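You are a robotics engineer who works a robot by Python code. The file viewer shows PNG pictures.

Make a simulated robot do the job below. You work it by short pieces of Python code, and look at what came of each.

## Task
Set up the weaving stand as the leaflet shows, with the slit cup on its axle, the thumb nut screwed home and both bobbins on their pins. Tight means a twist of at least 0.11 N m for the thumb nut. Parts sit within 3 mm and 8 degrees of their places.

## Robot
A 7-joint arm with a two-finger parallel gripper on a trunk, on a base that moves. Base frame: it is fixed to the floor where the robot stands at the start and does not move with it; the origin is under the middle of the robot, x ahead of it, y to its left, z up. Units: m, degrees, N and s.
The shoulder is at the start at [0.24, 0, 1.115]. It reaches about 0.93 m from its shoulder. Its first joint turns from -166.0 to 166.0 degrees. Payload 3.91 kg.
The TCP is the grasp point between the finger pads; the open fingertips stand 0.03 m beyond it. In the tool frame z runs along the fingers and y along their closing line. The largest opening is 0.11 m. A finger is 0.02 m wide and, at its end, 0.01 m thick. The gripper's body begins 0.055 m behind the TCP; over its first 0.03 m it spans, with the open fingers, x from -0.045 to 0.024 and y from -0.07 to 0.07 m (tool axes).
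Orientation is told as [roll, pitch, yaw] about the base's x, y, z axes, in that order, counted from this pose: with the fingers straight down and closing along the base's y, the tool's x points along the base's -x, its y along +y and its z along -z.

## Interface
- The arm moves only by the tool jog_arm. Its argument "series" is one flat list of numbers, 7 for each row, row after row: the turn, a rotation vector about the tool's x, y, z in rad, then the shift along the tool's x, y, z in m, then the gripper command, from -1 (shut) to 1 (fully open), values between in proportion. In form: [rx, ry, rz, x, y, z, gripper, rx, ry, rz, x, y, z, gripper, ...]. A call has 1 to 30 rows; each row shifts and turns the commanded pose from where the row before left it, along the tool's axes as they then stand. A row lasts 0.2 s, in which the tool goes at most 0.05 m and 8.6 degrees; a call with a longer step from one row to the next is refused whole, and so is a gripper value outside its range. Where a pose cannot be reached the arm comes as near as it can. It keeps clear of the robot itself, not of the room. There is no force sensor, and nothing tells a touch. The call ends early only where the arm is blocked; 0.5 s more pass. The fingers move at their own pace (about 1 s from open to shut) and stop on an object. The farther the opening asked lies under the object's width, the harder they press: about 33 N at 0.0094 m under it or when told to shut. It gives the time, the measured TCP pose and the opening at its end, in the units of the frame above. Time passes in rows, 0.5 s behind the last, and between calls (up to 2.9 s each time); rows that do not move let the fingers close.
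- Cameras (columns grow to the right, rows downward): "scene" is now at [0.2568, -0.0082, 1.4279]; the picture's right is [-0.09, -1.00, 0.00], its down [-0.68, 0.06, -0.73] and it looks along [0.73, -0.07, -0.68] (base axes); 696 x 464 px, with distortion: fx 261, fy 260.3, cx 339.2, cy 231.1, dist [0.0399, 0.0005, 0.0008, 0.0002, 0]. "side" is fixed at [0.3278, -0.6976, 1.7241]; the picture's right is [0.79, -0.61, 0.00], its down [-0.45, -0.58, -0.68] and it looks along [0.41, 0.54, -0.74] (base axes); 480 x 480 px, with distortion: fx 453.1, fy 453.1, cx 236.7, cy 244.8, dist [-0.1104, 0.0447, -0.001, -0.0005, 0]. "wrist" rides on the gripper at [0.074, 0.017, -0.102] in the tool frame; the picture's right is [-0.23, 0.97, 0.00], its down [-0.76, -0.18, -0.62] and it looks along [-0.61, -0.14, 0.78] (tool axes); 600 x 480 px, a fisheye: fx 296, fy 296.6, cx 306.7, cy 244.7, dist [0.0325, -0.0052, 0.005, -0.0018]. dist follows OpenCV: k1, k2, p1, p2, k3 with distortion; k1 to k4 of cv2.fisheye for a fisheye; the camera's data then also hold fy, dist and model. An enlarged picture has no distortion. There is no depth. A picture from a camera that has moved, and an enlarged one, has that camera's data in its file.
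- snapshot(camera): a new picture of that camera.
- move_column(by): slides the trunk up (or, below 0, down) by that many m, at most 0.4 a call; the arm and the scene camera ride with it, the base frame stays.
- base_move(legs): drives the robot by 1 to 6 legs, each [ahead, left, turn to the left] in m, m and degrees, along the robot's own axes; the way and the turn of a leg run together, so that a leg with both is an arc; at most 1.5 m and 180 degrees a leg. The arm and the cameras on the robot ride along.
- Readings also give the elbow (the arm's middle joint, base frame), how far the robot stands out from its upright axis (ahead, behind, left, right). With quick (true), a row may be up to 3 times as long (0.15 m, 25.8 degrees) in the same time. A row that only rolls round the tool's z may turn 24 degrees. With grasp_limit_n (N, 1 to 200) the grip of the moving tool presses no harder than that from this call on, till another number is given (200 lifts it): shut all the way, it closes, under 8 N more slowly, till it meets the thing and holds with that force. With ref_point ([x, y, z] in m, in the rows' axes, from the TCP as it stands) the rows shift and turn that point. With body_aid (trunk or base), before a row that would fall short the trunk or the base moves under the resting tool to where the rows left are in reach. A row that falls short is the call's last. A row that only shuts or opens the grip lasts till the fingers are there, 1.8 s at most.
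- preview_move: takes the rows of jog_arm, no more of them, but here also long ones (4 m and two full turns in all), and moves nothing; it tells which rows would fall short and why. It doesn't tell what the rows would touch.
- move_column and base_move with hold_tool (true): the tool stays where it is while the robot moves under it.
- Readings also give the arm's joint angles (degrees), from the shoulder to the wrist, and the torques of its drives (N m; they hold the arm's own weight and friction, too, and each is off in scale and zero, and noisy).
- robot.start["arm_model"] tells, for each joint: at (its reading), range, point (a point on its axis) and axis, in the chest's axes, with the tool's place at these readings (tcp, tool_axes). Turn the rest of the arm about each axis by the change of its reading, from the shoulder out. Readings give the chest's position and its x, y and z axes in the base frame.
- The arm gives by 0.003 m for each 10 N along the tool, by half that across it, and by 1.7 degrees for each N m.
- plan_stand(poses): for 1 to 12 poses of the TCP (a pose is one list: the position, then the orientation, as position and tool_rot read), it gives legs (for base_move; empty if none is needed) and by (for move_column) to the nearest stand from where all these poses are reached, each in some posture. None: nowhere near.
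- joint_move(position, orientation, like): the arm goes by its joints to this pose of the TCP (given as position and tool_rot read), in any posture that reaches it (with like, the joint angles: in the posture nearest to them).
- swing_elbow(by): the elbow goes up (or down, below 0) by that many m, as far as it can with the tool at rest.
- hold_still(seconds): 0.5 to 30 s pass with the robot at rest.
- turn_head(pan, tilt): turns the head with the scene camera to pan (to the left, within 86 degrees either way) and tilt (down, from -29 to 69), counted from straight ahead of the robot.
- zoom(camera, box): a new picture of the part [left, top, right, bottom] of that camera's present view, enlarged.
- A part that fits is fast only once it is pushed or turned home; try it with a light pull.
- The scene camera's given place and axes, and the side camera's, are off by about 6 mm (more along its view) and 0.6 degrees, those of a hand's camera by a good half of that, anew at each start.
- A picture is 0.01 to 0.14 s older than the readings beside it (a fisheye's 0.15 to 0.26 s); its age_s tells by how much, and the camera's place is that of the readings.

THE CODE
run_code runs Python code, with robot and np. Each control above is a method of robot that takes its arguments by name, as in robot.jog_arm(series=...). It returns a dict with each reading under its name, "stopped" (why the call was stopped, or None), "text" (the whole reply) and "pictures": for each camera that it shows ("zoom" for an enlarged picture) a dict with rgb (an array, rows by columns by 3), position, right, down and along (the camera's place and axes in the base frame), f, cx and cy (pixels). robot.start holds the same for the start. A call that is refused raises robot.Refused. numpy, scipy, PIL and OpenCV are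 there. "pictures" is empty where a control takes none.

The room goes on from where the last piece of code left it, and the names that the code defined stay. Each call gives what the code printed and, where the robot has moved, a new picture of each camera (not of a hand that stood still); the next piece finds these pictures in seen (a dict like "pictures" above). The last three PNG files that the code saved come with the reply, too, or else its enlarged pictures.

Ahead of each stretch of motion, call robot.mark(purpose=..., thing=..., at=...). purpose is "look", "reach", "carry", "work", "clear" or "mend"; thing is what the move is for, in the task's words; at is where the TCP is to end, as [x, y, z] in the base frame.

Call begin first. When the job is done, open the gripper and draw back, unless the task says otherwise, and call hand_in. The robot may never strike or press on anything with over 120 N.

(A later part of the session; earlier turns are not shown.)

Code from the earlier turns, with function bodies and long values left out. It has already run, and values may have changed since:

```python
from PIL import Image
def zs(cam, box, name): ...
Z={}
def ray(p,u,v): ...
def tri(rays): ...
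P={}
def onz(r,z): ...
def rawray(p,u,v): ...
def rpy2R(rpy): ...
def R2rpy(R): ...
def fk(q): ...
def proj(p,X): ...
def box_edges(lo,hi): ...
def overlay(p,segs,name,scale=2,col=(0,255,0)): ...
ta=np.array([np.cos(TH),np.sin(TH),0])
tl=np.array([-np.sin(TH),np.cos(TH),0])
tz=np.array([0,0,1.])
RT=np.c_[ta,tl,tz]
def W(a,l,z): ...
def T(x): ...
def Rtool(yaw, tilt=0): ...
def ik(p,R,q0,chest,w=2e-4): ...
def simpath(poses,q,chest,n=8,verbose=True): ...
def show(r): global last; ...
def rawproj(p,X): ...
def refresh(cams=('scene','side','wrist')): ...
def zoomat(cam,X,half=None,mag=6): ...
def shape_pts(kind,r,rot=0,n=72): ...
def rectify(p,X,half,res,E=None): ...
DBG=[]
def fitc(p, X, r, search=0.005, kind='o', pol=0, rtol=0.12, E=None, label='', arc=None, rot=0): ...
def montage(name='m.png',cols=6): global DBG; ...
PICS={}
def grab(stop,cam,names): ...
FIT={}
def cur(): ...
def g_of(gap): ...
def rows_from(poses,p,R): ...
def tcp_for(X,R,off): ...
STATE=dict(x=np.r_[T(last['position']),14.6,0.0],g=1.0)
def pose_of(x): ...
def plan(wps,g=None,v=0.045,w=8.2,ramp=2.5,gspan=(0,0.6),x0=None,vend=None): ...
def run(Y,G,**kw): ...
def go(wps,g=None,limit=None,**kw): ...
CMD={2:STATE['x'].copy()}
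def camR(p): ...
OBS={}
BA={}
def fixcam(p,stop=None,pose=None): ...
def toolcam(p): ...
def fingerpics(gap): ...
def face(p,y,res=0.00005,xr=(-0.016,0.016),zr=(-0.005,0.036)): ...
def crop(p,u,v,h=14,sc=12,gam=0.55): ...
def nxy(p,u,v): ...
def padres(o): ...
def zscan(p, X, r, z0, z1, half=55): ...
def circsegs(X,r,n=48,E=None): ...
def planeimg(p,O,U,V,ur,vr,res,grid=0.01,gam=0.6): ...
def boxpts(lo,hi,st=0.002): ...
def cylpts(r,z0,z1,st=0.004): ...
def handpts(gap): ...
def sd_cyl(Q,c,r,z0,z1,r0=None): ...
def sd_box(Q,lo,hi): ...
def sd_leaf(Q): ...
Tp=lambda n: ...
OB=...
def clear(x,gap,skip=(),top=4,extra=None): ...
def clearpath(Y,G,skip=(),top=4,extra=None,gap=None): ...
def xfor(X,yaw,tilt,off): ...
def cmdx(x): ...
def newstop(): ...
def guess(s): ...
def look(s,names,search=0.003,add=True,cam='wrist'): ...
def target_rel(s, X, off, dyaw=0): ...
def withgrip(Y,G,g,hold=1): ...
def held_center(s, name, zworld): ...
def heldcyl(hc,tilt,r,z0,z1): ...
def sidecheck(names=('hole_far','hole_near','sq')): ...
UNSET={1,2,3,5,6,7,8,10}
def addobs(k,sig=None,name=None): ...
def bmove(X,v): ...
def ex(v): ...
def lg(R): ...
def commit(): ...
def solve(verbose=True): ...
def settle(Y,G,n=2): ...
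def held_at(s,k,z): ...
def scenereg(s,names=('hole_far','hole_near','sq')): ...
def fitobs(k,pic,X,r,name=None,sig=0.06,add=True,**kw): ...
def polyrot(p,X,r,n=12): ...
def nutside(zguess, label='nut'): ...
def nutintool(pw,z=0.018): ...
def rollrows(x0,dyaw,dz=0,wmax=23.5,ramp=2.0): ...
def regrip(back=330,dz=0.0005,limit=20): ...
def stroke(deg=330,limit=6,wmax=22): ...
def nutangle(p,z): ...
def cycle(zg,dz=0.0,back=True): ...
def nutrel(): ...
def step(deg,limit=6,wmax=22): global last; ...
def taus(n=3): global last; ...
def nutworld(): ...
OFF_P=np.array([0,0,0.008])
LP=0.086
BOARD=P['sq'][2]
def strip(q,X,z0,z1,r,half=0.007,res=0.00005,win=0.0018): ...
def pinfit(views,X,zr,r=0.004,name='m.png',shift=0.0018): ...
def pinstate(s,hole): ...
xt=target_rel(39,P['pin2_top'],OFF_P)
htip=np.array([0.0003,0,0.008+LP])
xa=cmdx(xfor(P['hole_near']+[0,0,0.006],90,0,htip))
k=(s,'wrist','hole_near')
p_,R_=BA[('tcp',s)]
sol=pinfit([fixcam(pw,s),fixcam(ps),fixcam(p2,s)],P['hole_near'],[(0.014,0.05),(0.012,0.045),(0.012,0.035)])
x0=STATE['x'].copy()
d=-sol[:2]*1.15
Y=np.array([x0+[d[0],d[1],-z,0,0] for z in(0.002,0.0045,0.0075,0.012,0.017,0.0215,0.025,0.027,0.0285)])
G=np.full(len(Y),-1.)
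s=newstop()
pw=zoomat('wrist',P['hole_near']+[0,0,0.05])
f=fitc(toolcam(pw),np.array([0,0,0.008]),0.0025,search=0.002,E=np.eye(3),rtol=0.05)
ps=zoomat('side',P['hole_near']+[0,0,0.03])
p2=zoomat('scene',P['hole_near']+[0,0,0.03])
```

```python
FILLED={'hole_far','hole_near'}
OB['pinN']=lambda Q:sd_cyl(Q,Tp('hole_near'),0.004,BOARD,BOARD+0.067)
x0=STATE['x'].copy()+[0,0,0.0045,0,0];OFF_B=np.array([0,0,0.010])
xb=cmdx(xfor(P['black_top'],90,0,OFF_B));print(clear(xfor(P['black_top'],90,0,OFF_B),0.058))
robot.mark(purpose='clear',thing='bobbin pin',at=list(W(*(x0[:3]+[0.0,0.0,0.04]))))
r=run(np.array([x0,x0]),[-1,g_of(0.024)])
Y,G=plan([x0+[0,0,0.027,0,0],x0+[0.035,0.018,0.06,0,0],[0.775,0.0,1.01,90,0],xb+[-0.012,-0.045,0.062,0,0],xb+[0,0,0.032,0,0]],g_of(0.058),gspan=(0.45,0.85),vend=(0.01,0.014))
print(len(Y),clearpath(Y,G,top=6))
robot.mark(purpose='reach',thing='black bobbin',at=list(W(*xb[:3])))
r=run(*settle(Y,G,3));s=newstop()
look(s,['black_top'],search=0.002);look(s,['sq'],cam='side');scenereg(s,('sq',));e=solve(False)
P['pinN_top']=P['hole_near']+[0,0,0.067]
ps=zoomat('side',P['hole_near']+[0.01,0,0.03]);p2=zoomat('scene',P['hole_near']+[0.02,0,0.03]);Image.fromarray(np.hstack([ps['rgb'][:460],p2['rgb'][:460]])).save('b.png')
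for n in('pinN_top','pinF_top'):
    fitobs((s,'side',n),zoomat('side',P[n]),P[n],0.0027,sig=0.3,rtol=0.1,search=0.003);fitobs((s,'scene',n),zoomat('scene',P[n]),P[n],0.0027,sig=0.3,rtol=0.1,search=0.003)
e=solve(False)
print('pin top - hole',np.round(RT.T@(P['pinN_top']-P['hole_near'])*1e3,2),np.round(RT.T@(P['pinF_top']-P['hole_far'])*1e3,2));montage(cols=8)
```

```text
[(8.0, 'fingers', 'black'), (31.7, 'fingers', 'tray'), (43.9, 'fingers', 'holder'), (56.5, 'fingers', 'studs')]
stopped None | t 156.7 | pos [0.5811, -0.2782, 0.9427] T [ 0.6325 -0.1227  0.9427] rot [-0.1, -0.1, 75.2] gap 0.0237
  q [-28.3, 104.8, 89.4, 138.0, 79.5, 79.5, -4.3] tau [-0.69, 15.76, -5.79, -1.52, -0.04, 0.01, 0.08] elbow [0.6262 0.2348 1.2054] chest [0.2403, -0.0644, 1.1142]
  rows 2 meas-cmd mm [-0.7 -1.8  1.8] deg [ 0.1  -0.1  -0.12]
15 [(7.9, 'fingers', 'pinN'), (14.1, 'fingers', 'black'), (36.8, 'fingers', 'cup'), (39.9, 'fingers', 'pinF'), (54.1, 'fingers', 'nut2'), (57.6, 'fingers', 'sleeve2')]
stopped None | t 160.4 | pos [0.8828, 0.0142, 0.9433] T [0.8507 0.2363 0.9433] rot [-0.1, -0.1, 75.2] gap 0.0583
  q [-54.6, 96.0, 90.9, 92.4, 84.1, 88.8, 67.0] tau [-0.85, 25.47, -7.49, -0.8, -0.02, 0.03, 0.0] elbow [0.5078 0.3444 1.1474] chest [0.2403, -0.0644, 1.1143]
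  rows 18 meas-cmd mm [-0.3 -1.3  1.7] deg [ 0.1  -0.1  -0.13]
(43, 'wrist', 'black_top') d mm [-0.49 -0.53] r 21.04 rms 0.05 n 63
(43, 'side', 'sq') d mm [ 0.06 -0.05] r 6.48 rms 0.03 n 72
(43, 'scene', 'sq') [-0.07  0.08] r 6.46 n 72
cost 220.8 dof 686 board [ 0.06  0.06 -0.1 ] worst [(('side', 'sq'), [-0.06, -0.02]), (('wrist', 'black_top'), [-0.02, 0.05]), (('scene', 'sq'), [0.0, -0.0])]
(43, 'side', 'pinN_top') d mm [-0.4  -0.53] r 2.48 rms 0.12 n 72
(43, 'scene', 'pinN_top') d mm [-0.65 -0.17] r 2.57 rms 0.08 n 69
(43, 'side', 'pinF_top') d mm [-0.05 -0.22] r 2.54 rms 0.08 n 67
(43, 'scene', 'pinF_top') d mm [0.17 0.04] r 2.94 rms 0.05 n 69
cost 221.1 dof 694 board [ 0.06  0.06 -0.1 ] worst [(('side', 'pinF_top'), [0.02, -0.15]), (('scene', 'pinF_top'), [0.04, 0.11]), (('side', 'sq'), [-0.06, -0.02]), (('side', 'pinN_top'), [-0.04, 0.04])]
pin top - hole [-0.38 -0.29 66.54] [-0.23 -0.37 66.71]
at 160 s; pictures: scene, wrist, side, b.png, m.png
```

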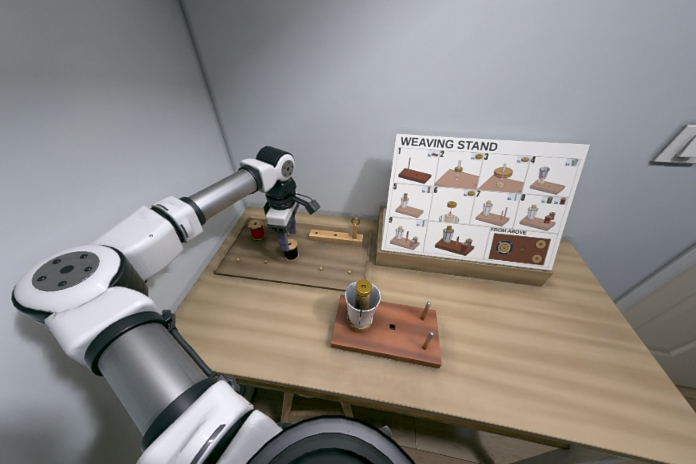

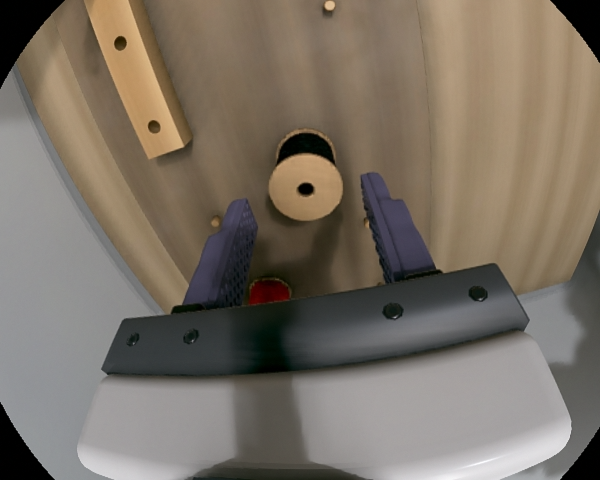

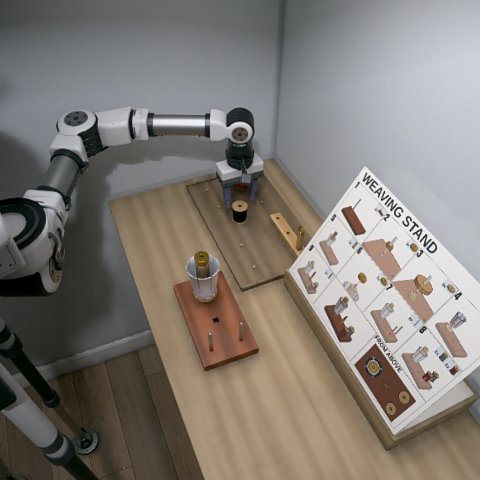

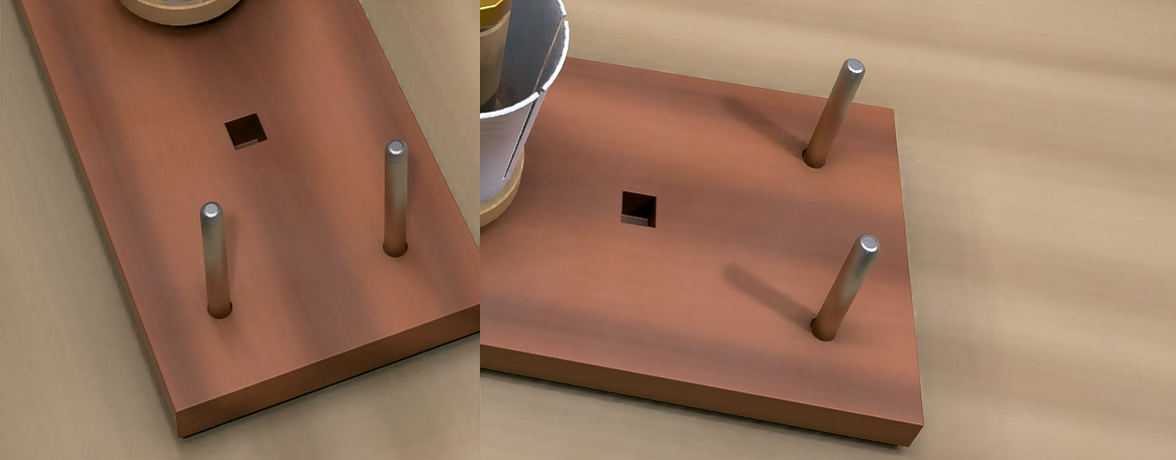

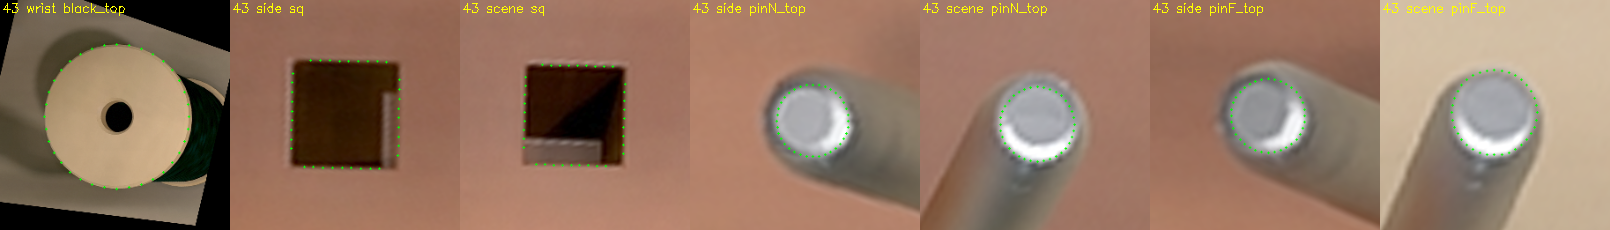

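```python
def pick_bobbin(s0,name):
    xt=target_rel(s0,P[name],OFF_B);print(np.round(xt-CMD[s0],4))
    Y,G=plan([xt],v=0.014);Y,G=withgrip(Y,G,-1.0,hold=1)
    r=run(Y,G,grasp_limit_n=15);s=newstop()
    pw=zoomat('wrist',P[name]);f=fitc(toolcam(pw),OFF_B,0.0206,search=0.002,E=np.eye(3),rtol=0.02,label='top in tool');print('in tool',np.round(f['X']*1e3,2),f['r'])
    return f['X'],r
hb,r=pick_bobbin(43,'black_top')
assert 0.038<r['finger_gap']<0.044
del OB['black'];HB_=0.0515
x0=STATE['x'].copy();hbb=hb+[0,0,HB_]
xa=cmdx(xfor(P['pinF_top']+[0,0,0.007],90,0,hbb))
Y,G=plan([x0+[0,0,0.03,0,0],x0+[-0.012,-0.04,0.085,0,0],[0.795,0.01,1.03,90,0],xa+[0.022,0.028,0.02,0,0],xa],vend=(0.01,0.012))
print(len(Y),np.round(Y[:3,:3]-x0[:3],4),clearpath(Y[1:],G[1:],extra=heldcyl(hbb,0,0.021,0,0.05),gap=0.042,top=6))
robot.mark(purpose='carry',thing='black bobbin',at=list(W(*xa[:3])-[0,0,0.073]))
r=run(*settle(Y,G,3));s=newstop()
Xb=P['pinF_top']+[0,0,0.01]
pw=zoomat('wrist',Xb);ps=zoomat('side',Xb);p2=zoomat('scene',Xb);Image.fromarray(np.hstack([ps['rgb'][:460],p2['rgb'][:460]])).save('b.png');Image.fromarray(pw['rgb']).save('a.png')
```

```text
[ 0.0002 -0.0001 -0.0321  0.      0.    ]
stopped None | t 163.3 | pos [0.8834, 0.0151, 0.9111] T [0.8511 0.2373 0.9111] rot [-0.1, -0.1, 75.2] gap 0.0412
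  q [-54.5, 93.8, 93.4, 92.6, 86.4, 86.3, 66.8] tau [-0.56, 25.05, -7.25, -0.44, -0.1, -0.04, 0.0] elbow [0.5068 0.3483 1.1365] chest [0.2403, -0.0644, 1.1143]
  rows 7 meas-cmd mm [-0.2 -0.1  1.6] deg [ 0.1  -0.1  -0.13]
in tool [ 1.82  0.43 10.  ] 0.0203753551603934
14 [[ 0.      0.      0.0142]
 [-0.0012 -0.0037  0.0456]
 [-0.0094 -0.0309  0.0793]] [(14.9, 'held', 'pinF'), (40.7, 'fingers', 'pinF'), (42.5, 'held', 'pinN'), (44.7, 'held', 'tray'), (49.1, 'fingers', 'pinN'), (51.3, 'fingers', 'cup')]
stopped None | t 166.8 | pos [0.6464, -0.2933, 1.0014] T [ 0.6995 -0.1209  1.0014] rot [-0.1, -0.1, 75.2] gap 0.0412
  q [-28.3, 107.9, 83.6, 125.2, 71.8, 84.8, 7.7] tau [-1.16, 17.45, -6.5, -2.25, -0.03, -0.05, 0.08] elbow [0.6203 0.2308 1.227 ] chest [0.241, -0.0647, 1.1124]
  rows 17 meas-cmd mm [-1.3 -0.3  1.3] deg [ 0.1  -0.1  -0.14]
at 167 s; pictures: scene, wrist, side, b.png, a.png
```

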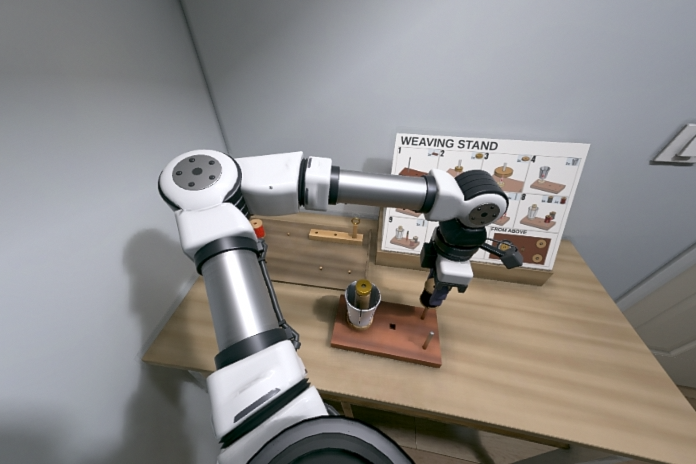

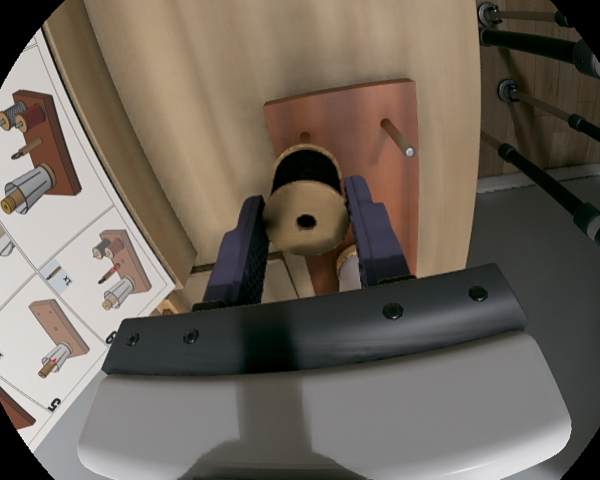

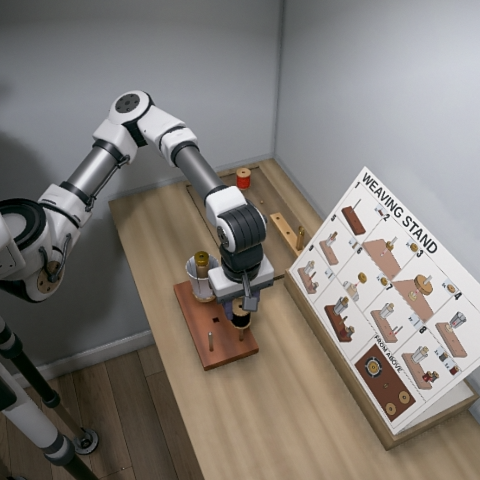

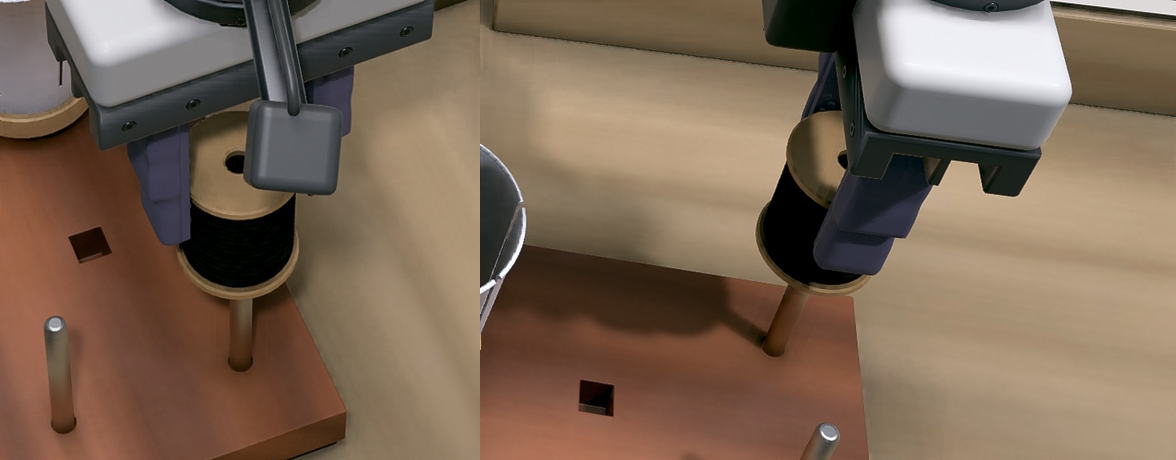

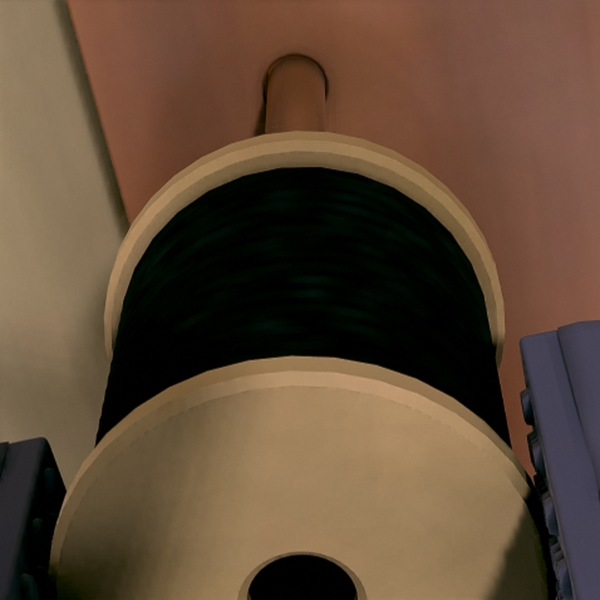

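```python
DBG.clear()
def bobbin_measure(s,pin,hole,pw,ps,p2,refs):
    for n in refs:
        k=(s,'wrist',n);PICS[k]=p=zoomat('wrist',P[n]);r_={'pinN_top':0.0026,'pinF_top':0.0026,'blk_on':0.0206}[n]
        FIT[k]=f=fitc(fixcam(p,pose=guess(s)),P[n],r_,search=0.003,rtol=0.03,label=n);addobs(k,0.25);print(n,np.round(RT.T@(f['X']-P[n])*1e3,2),f['r'],f['n'])
    k=(s,'wrist',hole);PICS[k]=p=zoomat('wrist',P[hole]);FIT[k]=f=fitc(fixcam(p,pose=guess(s)),P[hole],0.0044,search=0.002,pol=1,rtol=0.01,arc=(258,85),label=hole);addobs(k,0.12);print(hole,np.round(RT.T@(f['X']-P[hole])*1e3,2),f['r'],f['n'])
    scenereg(s,('sq',));e=solve(False);p_,R_=BA[('tcp',s)]
    X=p_+R_@OFF_B;pt=zoomat('wrist',X);f=fitobs((s,'wrist','bt'),pt,X,0.0054,add=False,rtol=0.05,search=0.002)
    top=f['X'];print('top - pin',np.round(RT.T@(top-P[pin])*1e3,2),'in tool',np.round(R_.T@(top-p_)*1e3,2))
    nm='bfl%d'%s;P[nm]=top-[0,0,0.0505]
    for cam,pic,a0 in(('wrist',pw,258),('side',ps,248),('scene',p2,150)):
        print(cam,[(round((z-top[2])*1e3,1),v) for z,v in zscan(fixcam(pic,s),P[nm],0.021,top[2]-0.056,top[2]-0.044)])
    return top
top=bobbin_measure(45,'pinF_top','hole_far',pw,ps,p2,['pinN_top']);montage(cols=6)
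ims=[]
for cam,pic in(('wrist',pw),('side',ps),('scene',p2)):
    ims.append(planeimg(fixcam(pic,45),P['pinF_top']*[1,1,0]+[0,0,top[2]-0.0495],-tl,-ta,(-0.028,0.028),(-0.028,0.028),0.0001,grid=0.021,gam=0.6))
Image.fromarray(np.hstack(ims)).save('a.png')
```

```text
pinN_top [-0.49  1.07  0.  ] 0.0025782616653604283 56
hole_far [-0.11  1.07  0.  ] 0.004638241938541058 34
(45, 'scene', 'sq') [-0.1   0.09] r 6.43 n 72
cost 227.8 dof 712 board [ 0.06  0.06 -0.09] worst [(('wrist', 'hole_far'), [0.02, -0.06]), (('wrist', 'pinN_top'), [-0.01, 0.01]), (('scene', 'sq'), [0.0, -0.0])]
(45, 'wrist', 'bt') d mm [0.08 0.55] r 5.42 rms 0.01 n 64
top - pin [-0.65  1.97 57.57] in tool [-0.55 -0.08 10.  ]
wrist [(np.float64(-51.9), 3.6), (np.float64(-46.3), 1.8), (np.float64(-49.5), 1.6), (np.float64(-45.3), 0.5)]
side [(np.float64(-51.0), 2.7), (np.float64(-46.3), 1.9), (np.float64(-46.2), 1.9), (np.float64(-48.5), 1.2)]
scene [(np.float64(-46.1), 2.1), (np.float64(-45.8), 2.0), (np.float64(-50.1), 1.9), (np.float64(-47.2), 0.6)]
at 167 s; pictures: m.png, a.png
```

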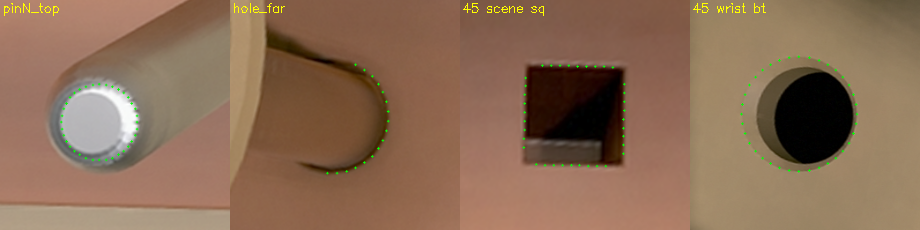

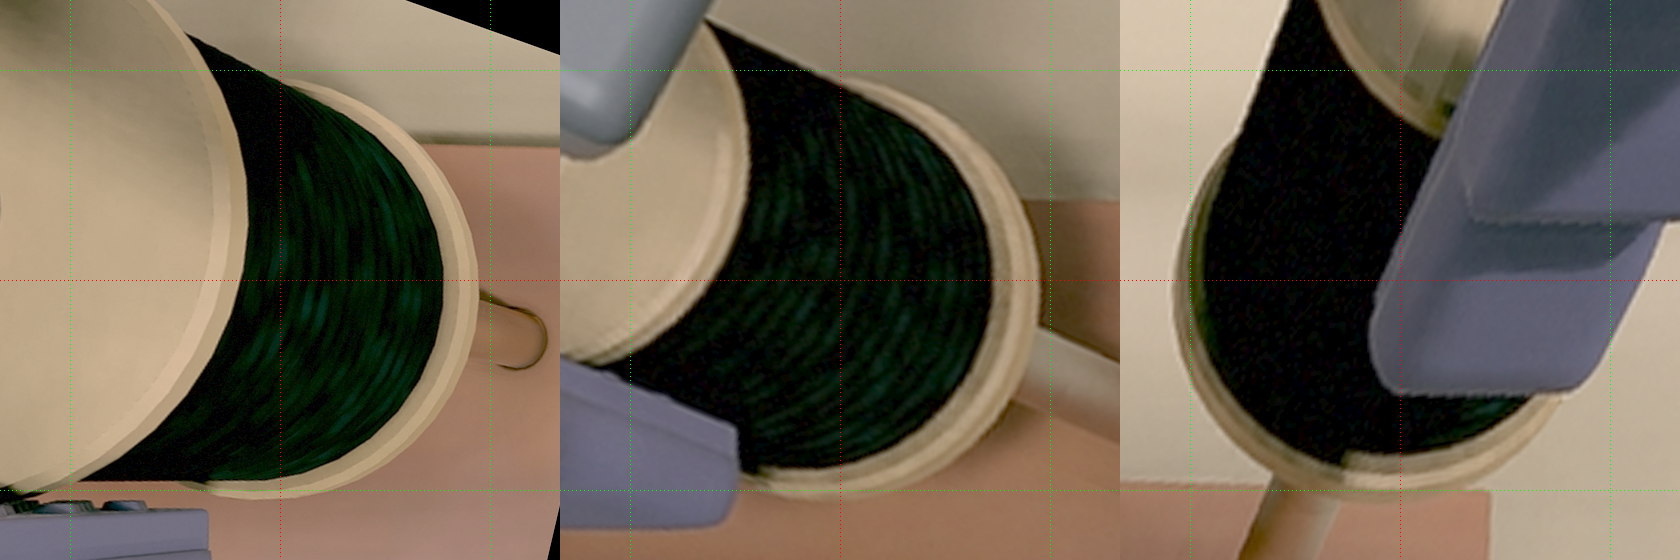

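```python
def lower_bobbin(d,total):
    x0=STATE['x'].copy()
    zz=np.array([0.0015,0.004,0.008,0.014,0.024,0.038,0.052,0.062,0.068]);zz=np.r_[zz[zz<total-0.002],total]
    Y=np.array([x0+[d[0]*min(1,0.7+i*0.3),d[1]*min(1,0.7+i*0.3),-z,0,0] for i,z in enumerate(zz)]);G=np.full(len(Y),-1.)
    return run(*settle(Y,G,1))
r=lower_bobbin([0.001,-0.002],top[2]-0.052-P['hole_far'][2]-0.0003);s=newstop();UNSET.add(s)
Xb=P['hole_far']+[0,0,0.035]
pw=zoomat('wrist',Xb+[0,0,0.015]);ps=zoomat('side',Xb);p2=zoomat('scene',Xb);Image.fromarray(np.hstack([ps['rgb'][:460],p2['rgb'][:460]])).save('b.png');Image.fromarray(pw['rgb']).save('a.png')
```

```text
stopped None | t 169.1 | pos [0.6481, -0.2954, 0.9279] T [ 0.7016 -0.1225  0.9279] rot [-0.1, -0.1, 75.2] gap 0.0412
  q [-26.3, 102.8, 93.1, 126.7, 81.6, 80.0, 5.4] tau [-0.3, 18.25, -6.84, -1.48, -0.11, -0.01, -0.07] elbow [0.6323 0.2272 1.194 ] chest [0.2401, -0.0638, 1.1137]
  rows 11 meas-cmd mm [-0.1  0.1 -0.3] deg [ 0.1  -0.1  -0.14]
at 169 s; pictures: scene, wrist, side, b.png, a.png
```

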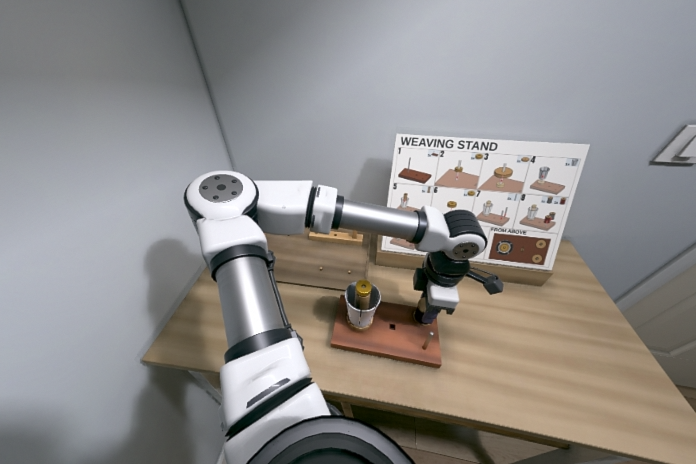

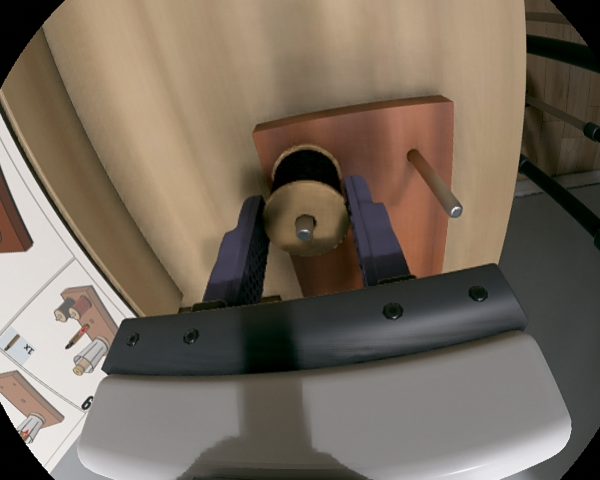

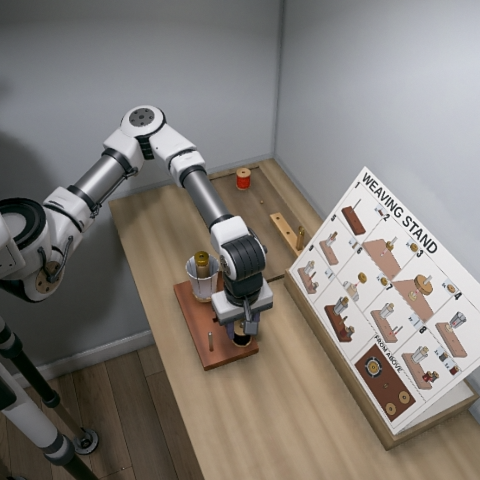

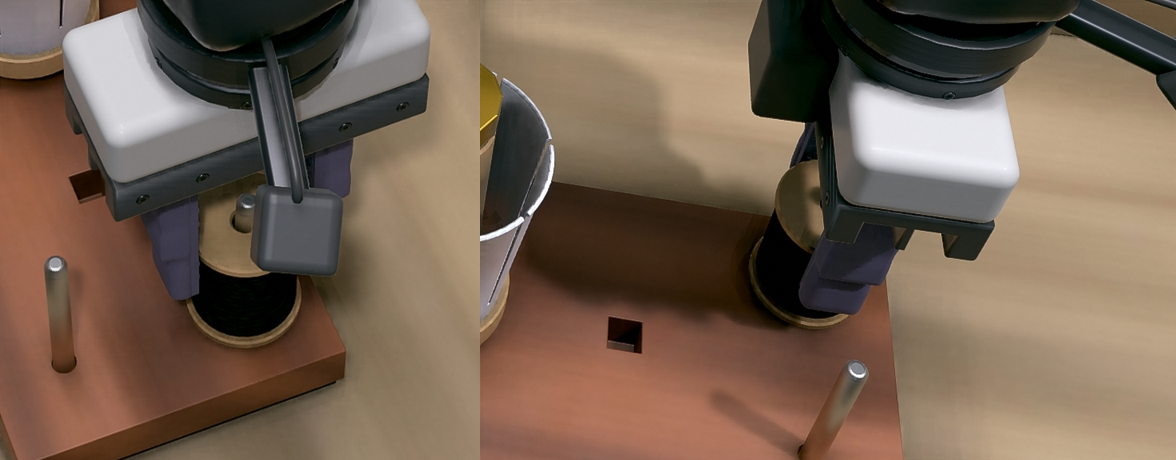

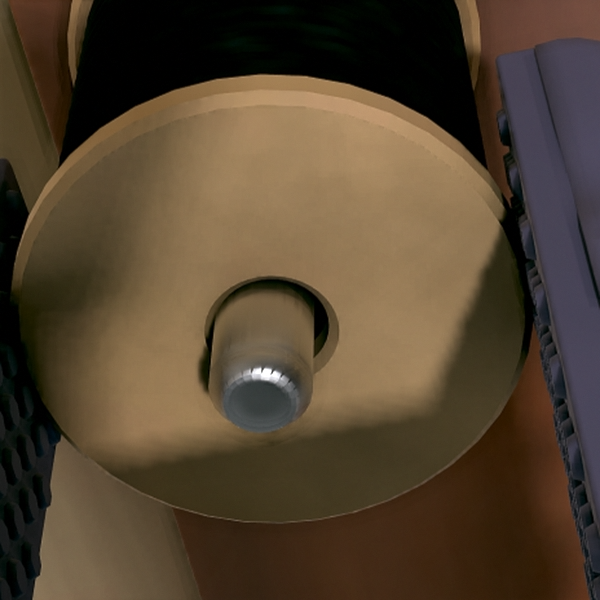

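```python
OB['blk2']=lambda Q:sd_cyl(Q,Tp('hole_far'),0.021,BOARD,BOARD+0.052)
x0=STATE['x'].copy()
xb=cmdx(xfor(P['red_top'],90,0,OFF_B));print(clear(xfor(P['red_top'],90,0,OFF_B),0.058))
robot.mark(purpose='clear',thing='black bobbin',at=list(W(*(x0[:3]+[0.0,0.0,0.05]))))
r=run(np.array([x0]),[g_of(0.056)])
Y,G=plan([x0+[0,0,0.032,0,0],x0+[0.022,0.014,0.066,0,0],[0.80,0.03,1.005,90,0],xb+[-0.016,-0.05,0.06,0,0],xb+[0,0,0.032,0,0]],vend=(0.01,0.014))
print(len(Y),clearpath(Y,G,top=6))
robot.mark(purpose='reach',thing='red bobbin',at=list(W(*xb[:3])))
r=run(*settle(Y,G,3));s=newstop()
look(s,['red_top'],search=0.002);look(s,['sq'],cam='side');scenereg(s,('sq',))
P['blk_on']=P['hole_far']+[0,0,0.052];e=solve(False)
ps=zoomat('side',P['hole_far']+[0,0,0.03]);p2=zoomat('scene',P['hole_far']+[-0.02,0,0.03]);Image.fromarray(np.hstack([ps['rgb'][:460],p2['rgb'][:460]])).save('b.png')
fitobs((s,'side','blk_on'),ps,P['blk_on'],0.021,sig=0.15,rtol=0.02);fitobs((s,'scene','blk_on'),p2,P['blk_on'],0.021,sig=0.15,rtol=0.02)
n='pinN_top';fitobs((s,'side',n),zoomat('side',P[n]),P[n],0.0026,sig=0.3,rtol=0.1,search=0.003);fitobs((s,'scene',n),zoomat('scene',P[n]),P[n],0.0026,sig=0.3,rtol=0.1,search=0.003)
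e=solve(False);print('black top - hole',np.round(RT.T@(P['blk_on']-P['hole_far'])*1e3,2));montage(cols=8)
```

```text
[(8.0, 'fingers', 'red'), (31.8, 'fingers', 'tray'), (48.7, 'wrist', 'wall'), (60.0, 'fingers', 'rim')]
stopped None | t 169.9 | pos [0.6481, -0.2954, 0.928] T [ 0.7016 -0.1225  0.928 ] rot [-0.1, -0.1, 75.2] gap 0.0562
  q [-26.2, 102.8, 93.1, 126.7, 81.6, 80.0, 5.4] tau [-0.37, 18.12, -6.72, -1.07, -0.11, -0.06, -0.02] elbow [0.6323 0.2272 1.194 ] chest [0.2401, -0.0638, 1.1138]
  rows 1 meas-cmd mm [-0.1  0.1 -0.2] deg [ 0.1  -0.1  -0.14]
17 [(6.5, 'fingers', 'blk2'), (13.7, 'fingers', 'red'), (22.3, 'fingers', 'pinF'), (23.3, 'fingers', 'pinN'), (38.6, 'fingers', 'cup'), (46.2, 'fingers', 'board')]
stopped None | t 174.0 | pos [0.9799, 0.1213, 0.943] T [0.9177 0.3644 0.943 ] rot [-0.1, -0.1, 75.2] gap 0.0562
  q [-44.9, 94.9, 92.9, 57.5, 84.3, 90.1, 92.3] tau [-1.01, 31.57, -5.72, -0.51, -0.07, 0.0, -0.01] elbow [0.5575 0.3171 1.143 ] chest [0.2401, -0.0638, 1.1138]
  rows 20 meas-cmd mm [ 0.9 -0.4  1.4] deg [ 0.1  -0.1  -0.15]
(47, 'wrist', 'red_top') d mm [0.36 0.62] r 20.97 rms 0.04 n 64
(47, 'side', 'sq') d mm [ 0.05 -0.03] r 6.47 rms 0.03 n 72
(47, 'scene', 'sq') [-0.11  0.08] r 6.47 n 72
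cost 230.6 dof 730 board [ 0.07  0.05 -0.1 ] worst [(('side', 'sq'), [-0.05, -0.01]), (('wrist', 'red_top'), [0.0, -0.04]), (('scene', 'sq'), [0.0, -0.0])]
(47, 'side', 'blk_on') d mm [ 0.55 -0.73] r 20.85 rms 0.07 n 72
(47, 'scene', 'blk_on') d mm [ 0.43 -0.25] r 20.90 rms 0.06 n 69
(47, 'side', 'pinN_top') d mm [0.07 0.02] r 2.48 rms 0.13 n 72
(47, 'scene', 'pinN_top') d mm [0.06 0.04] r 2.60 rms 0.10 n 68
cost 230.6 dof 738 board [ 0.07  0.05 -0.1 ] worst [(('side', 'pinN_top'), [-0.04, 0.03]), (('side', 'sq'), [-0.05, -0.0]), (('wrist', 'red_top'), [0.0, -0.04]), (('side', 'blk_on'), [0.02, -0.02])]
black top - hole [ 0.7  -0.38 51.46]
at 174 s; pictures: scene, wrist, side, b.png, m.png
```

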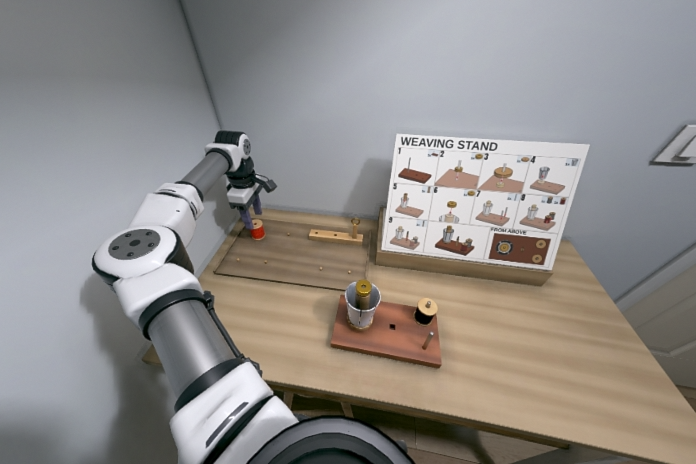

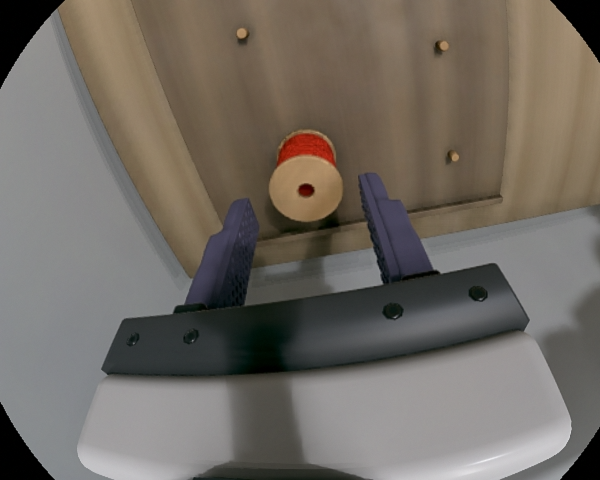

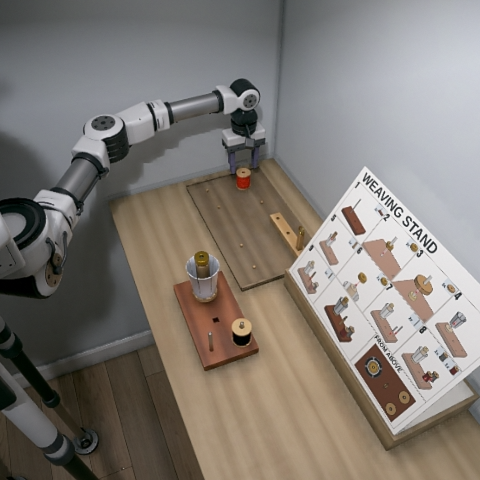

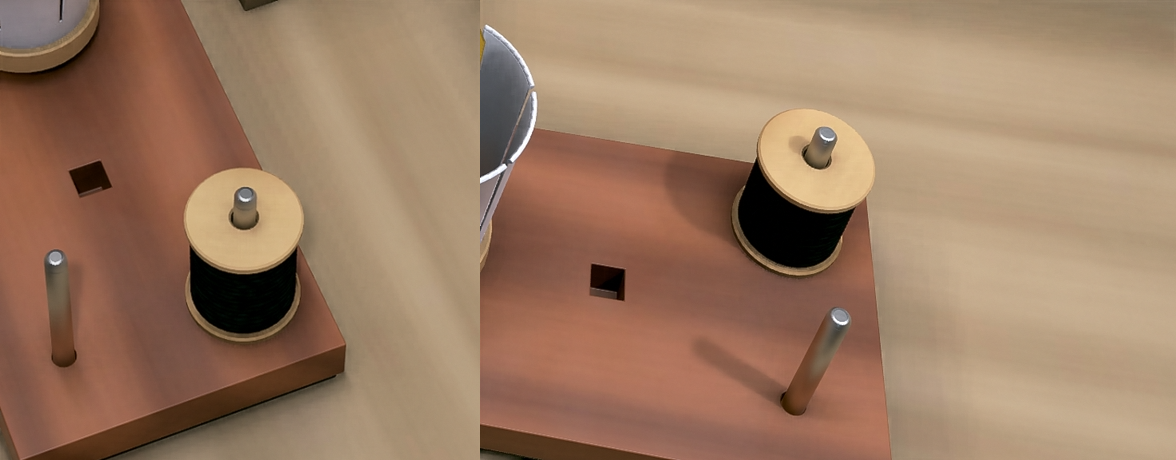

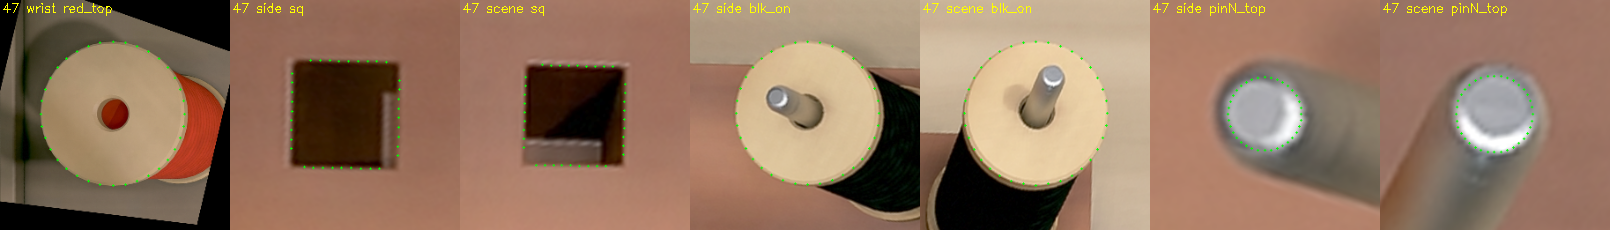

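```python
def pick_bobbin(s0,name):
    xt=target_rel(s0,P[name],OFF_B);print(np.round(xt-CMD[s0],4))
    Y,G=plan([xt],v=0.014);Y,G=withgrip(Y,G,-1.0,hold=1)
    r=run(Y,G,grasp_limit_n=15);s=newstop()
    pw=zoomat('wrist',P[name]);f=fitc(toolcam(pw),OFF_B,0.0054,search=0.002,E=np.eye(3),rtol=0.02,label='top in tool');print('in tool',np.round(f['X']*1e3,2),f['r'])
    return f['X'],r
hb,r=pick_bobbin(47,'red_top')
assert 0.038<r['finger_gap']<0.044 and np.linalg.norm(hb[:2])<0.0015
del OB['red']
x0=STATE['x'].copy();hbb=hb+[0,0,0.052]
xa=cmdx(xfor(P['pinN_top']+[0,0,0.007],90,0,hbb))
Y,G=plan([x0+[0,0,0.03,0,0],x0+[-0.016,-0.05,0.085,0,0],[0.785,0.02,1.03,90,0],[0.70,-0.085,1.03,90,0],xa+[0.014,0.005,0.018,0,0],xa],vend=(0.01,0.012))
print(len(Y),np.round(Y[:3,:3]-x0[:3],4),clearpath(Y[1:],G[1:],extra=heldcyl(hbb,0,0.021,0,0.05),gap=0.042,top=6))
robot.mark(purpose='carry',thing='red bobbin',at=list(W(*xa[:3])-[0,0,0.073]))
r=run(*settle(Y,G,3));s=newstop()
Xb=P['pinN_top']+[0,0,0.01]
pw=zoomat('wrist',Xb);ps=zoomat('side',Xb);p2=zoomat('scene',Xb);Image.fromarray(np.hstack([ps['rgb'][:460],p2['rgb'][:460]])).save('b.png')
top=bobbin_measure(s,'pinN_top','hole_near',pw,ps,p2,['blk_on']);montage(cols=6)
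ims=[planeimg(fixcam(pic,s),P['pinN_top']*[1,1,0]+[0,0,top[2]-0.0495],-tl,-ta,(-0.028,0.028),(-0.028,0.028),0.0001,grid=0.021,gam=0.6) for pic in(pw,ps,p2)]
Image.fromarray(np.hstack(ims)).save('a.png')
```

```text
[ 0.0001  0.0003 -0.0319  0.      0.    ]
stopped None | t 176.8 | pos [0.9788, 0.1207, 0.9106] T [0.9168 0.3635 0.9106] rot [-0.1, -0.1, 75.2] gap 0.0404
  q [-45.0, 92.6, 94.2, 57.6, 85.6, 87.7, 92.3] tau [-0.5, 30.98, -6.07, -0.5, -0.11, 0.03, 0.06] elbow [0.5579 0.3146 1.131 ] chest [0.2401, -0.0638, 1.1138]
  rows 7 meas-cmd mm [-0.1 -1.6  0.9] deg [ 0.1  -0.1  -0.15]
in tool [ 0.5   0.02 10.  ] 0.00540362515368997
18 [[ 0.      0.      0.0144]
 [-0.0014 -0.0046  0.0459]
 [-0.0109 -0.0346  0.0773]] [(17.0, 'held', 'pinN'), (34.0, 'held', 'blk2'), (34.3, 'held', 'pinF'), (38.3, 'held', 'cup'), (40.2, 'fingers', 'cup'), (40.9, 'fingers', 'pinN')]
stopped None | t 181.1 | pos [0.58, -0.2761, 1.0011] T [ 0.6309 -0.121   1.0011] rot [-0.1, -0.1, 75.2] gap 0.0404
  q [-30.1, 107.1, 79.3, 136.4, 70.7, 84.8, -2.3] tau [-0.29, 16.21, -5.41, -2.38, -0.11, 0.01, 0.08] elbow [0.6152 0.2417 1.2305] chest [0.2407, -0.0651, 1.1149]
  rows 21 meas-cmd mm [-1.4 -0.8  0.5] deg [ 0.1  -0.1  -0.16]
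blk_on [-0.42 -0.77  0.  ] 0.020780956255259435 69
hole_near [-0.29 -0.33  0.  ] 0.004635745676688869 34
(49, 'scene', 'sq') [0.02 0.08] r 6.42 n 59
cost 235.6 dof 756 board [ 0.07  0.06 -0.1 ] worst [(('wrist', 'blk_on'), [0.04, 0.17]), (('wrist', 'hole_near'), [0.02, -0.04]), (('scene', 'sq'), [0.0, 0.0])]
(49, 'wrist', 'bt') d mm [-0.02 -0.57] r 5.40 rms 0.02 n 68
top - pin [-1.08  0.12 58.72] in tool [ 0.57  0.02 10.  ]
wrist [(np.float64(-51.3), 3.3), (np.float64(-48.9), 2.1), (np.float64(-45.8), 1.6), (np.float64(-44.6), 0.5)]
side [(np.float64(-50.7), 2.3), (np.float64(-50.6), 2.3), (np.float64(-46.1), 2.0), (np.float64(-48.5), 1.3)]
scene [(np.float64(-46.5), 1.9), (np.float64(-51.2), 1.0), (np.float64(-49.6), 0.5), (np.float64(-44.6), 0.3)]
at 181 s; pictures: scene, wrist, side, b.png, m.png, a.png
```

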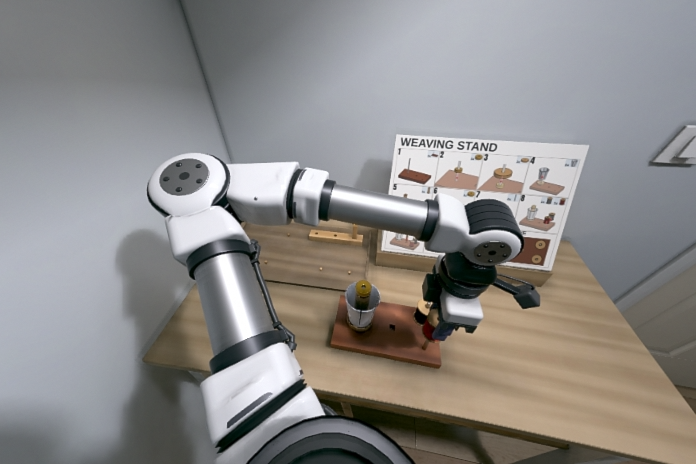

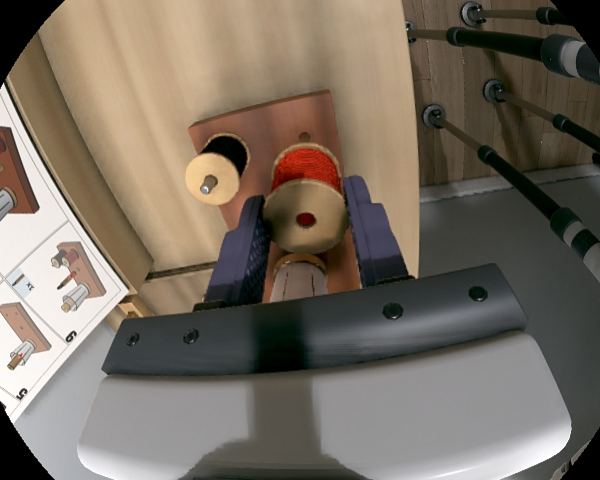

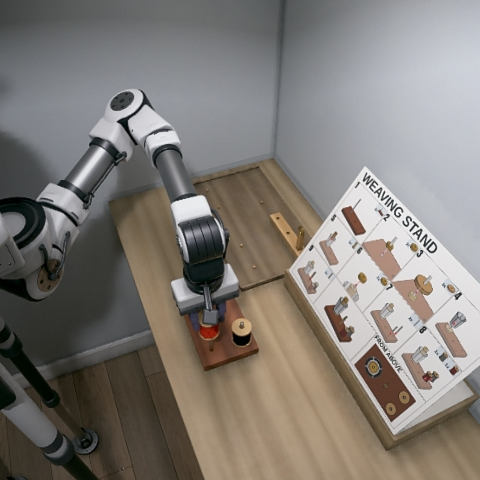

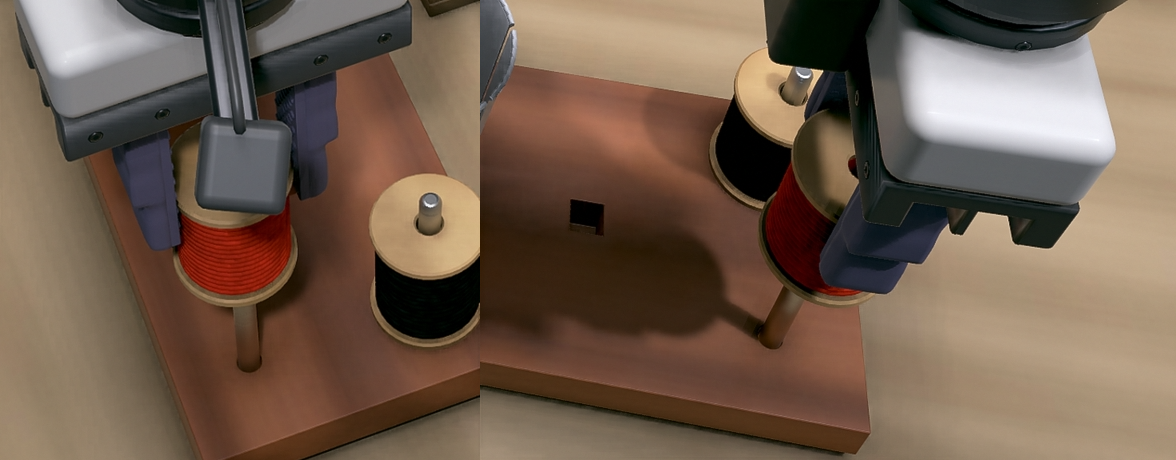

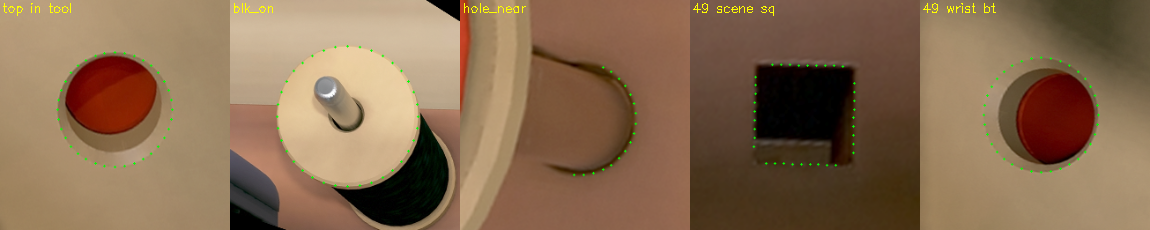

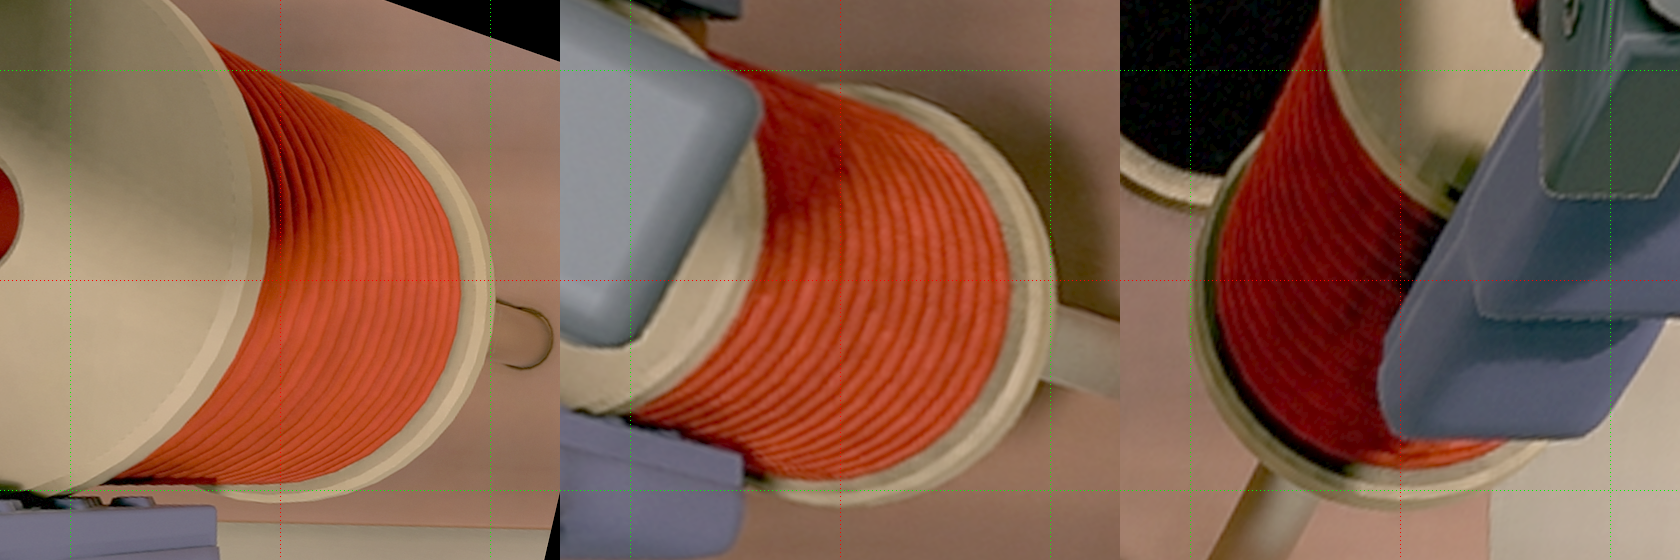

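```python
r=lower_bobbin([0.0013,-0.00015],top[2]-0.052-P['hole_near'][2]-0.0003);s=newstop();UNSET.add(s)
Xb=P['hole_near']+[0,0,0.035]
ps=zoomat('side',Xb);p2=zoomat('scene',Xb);Image.fromarray(np.hstack([ps['rgb'][:460],p2['rgb'][:460]])).save('b.png')
Gc=W(0.9415,0.0615,0.92)
pgs=zoomat('side',Gc-[0,0,0.015]);PICS[(0,'side','guide')]=pgs;PICS[(0,'scene','guide')]=dict(Z['h2'],cam='scene')
a=planeimg(fixcam(PICS[(0,'scene','guide')],0),W(0.9355,0.0615,0.92),-tl,-tz,(-0.02,0.02),(-0.035,0.06),0.00012,gam=0.8)
b=planeimg(fixcam(pgs),W(0.9415,0.0555,0.92),ta,-tz,(-0.02,0.02),(-0.035,0.06),0.00012,gam=0.8)
Image.fromarray(np.hstack([a,b])).save('a.png')
ims=[planeimg(q,Gc,-tl,-ta,(-0.018,0.018),(-0.018,0.018),0.00008,grid=0.006,gam=0.7) for q in(fixcam(PICS[(39,'wrist','guide')],39),fixcam(pgs),fixcam(PICS[(0,'scene','guide')],0))]
Image.fromarray(np.hstack(ims)).save('c.png')
```

```text
stopped None | t 183.5 | pos [0.5827, -0.2765, 0.9294] T [ 0.6336 -0.1207  0.9294] rot [-0.1, -0.1, 75.2] gap 0.0404
  q [-28.0, 103.2, 91.6, 138.3, 82.4, 79.2, -4.7] tau [-0.66, 15.98, -5.44, -1.19, 0.04, -0.01, -0.04] elbow [0.6275 0.2365 1.1943] chest [0.2407, -0.0651, 1.1149]
  rows 11 meas-cmd mm [-0.  -0.4  1.7] deg [ 0.1  -0.1  -0.16]
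at 183 s; pictures: scene, wrist, side, b.png, a.png, c.png
```

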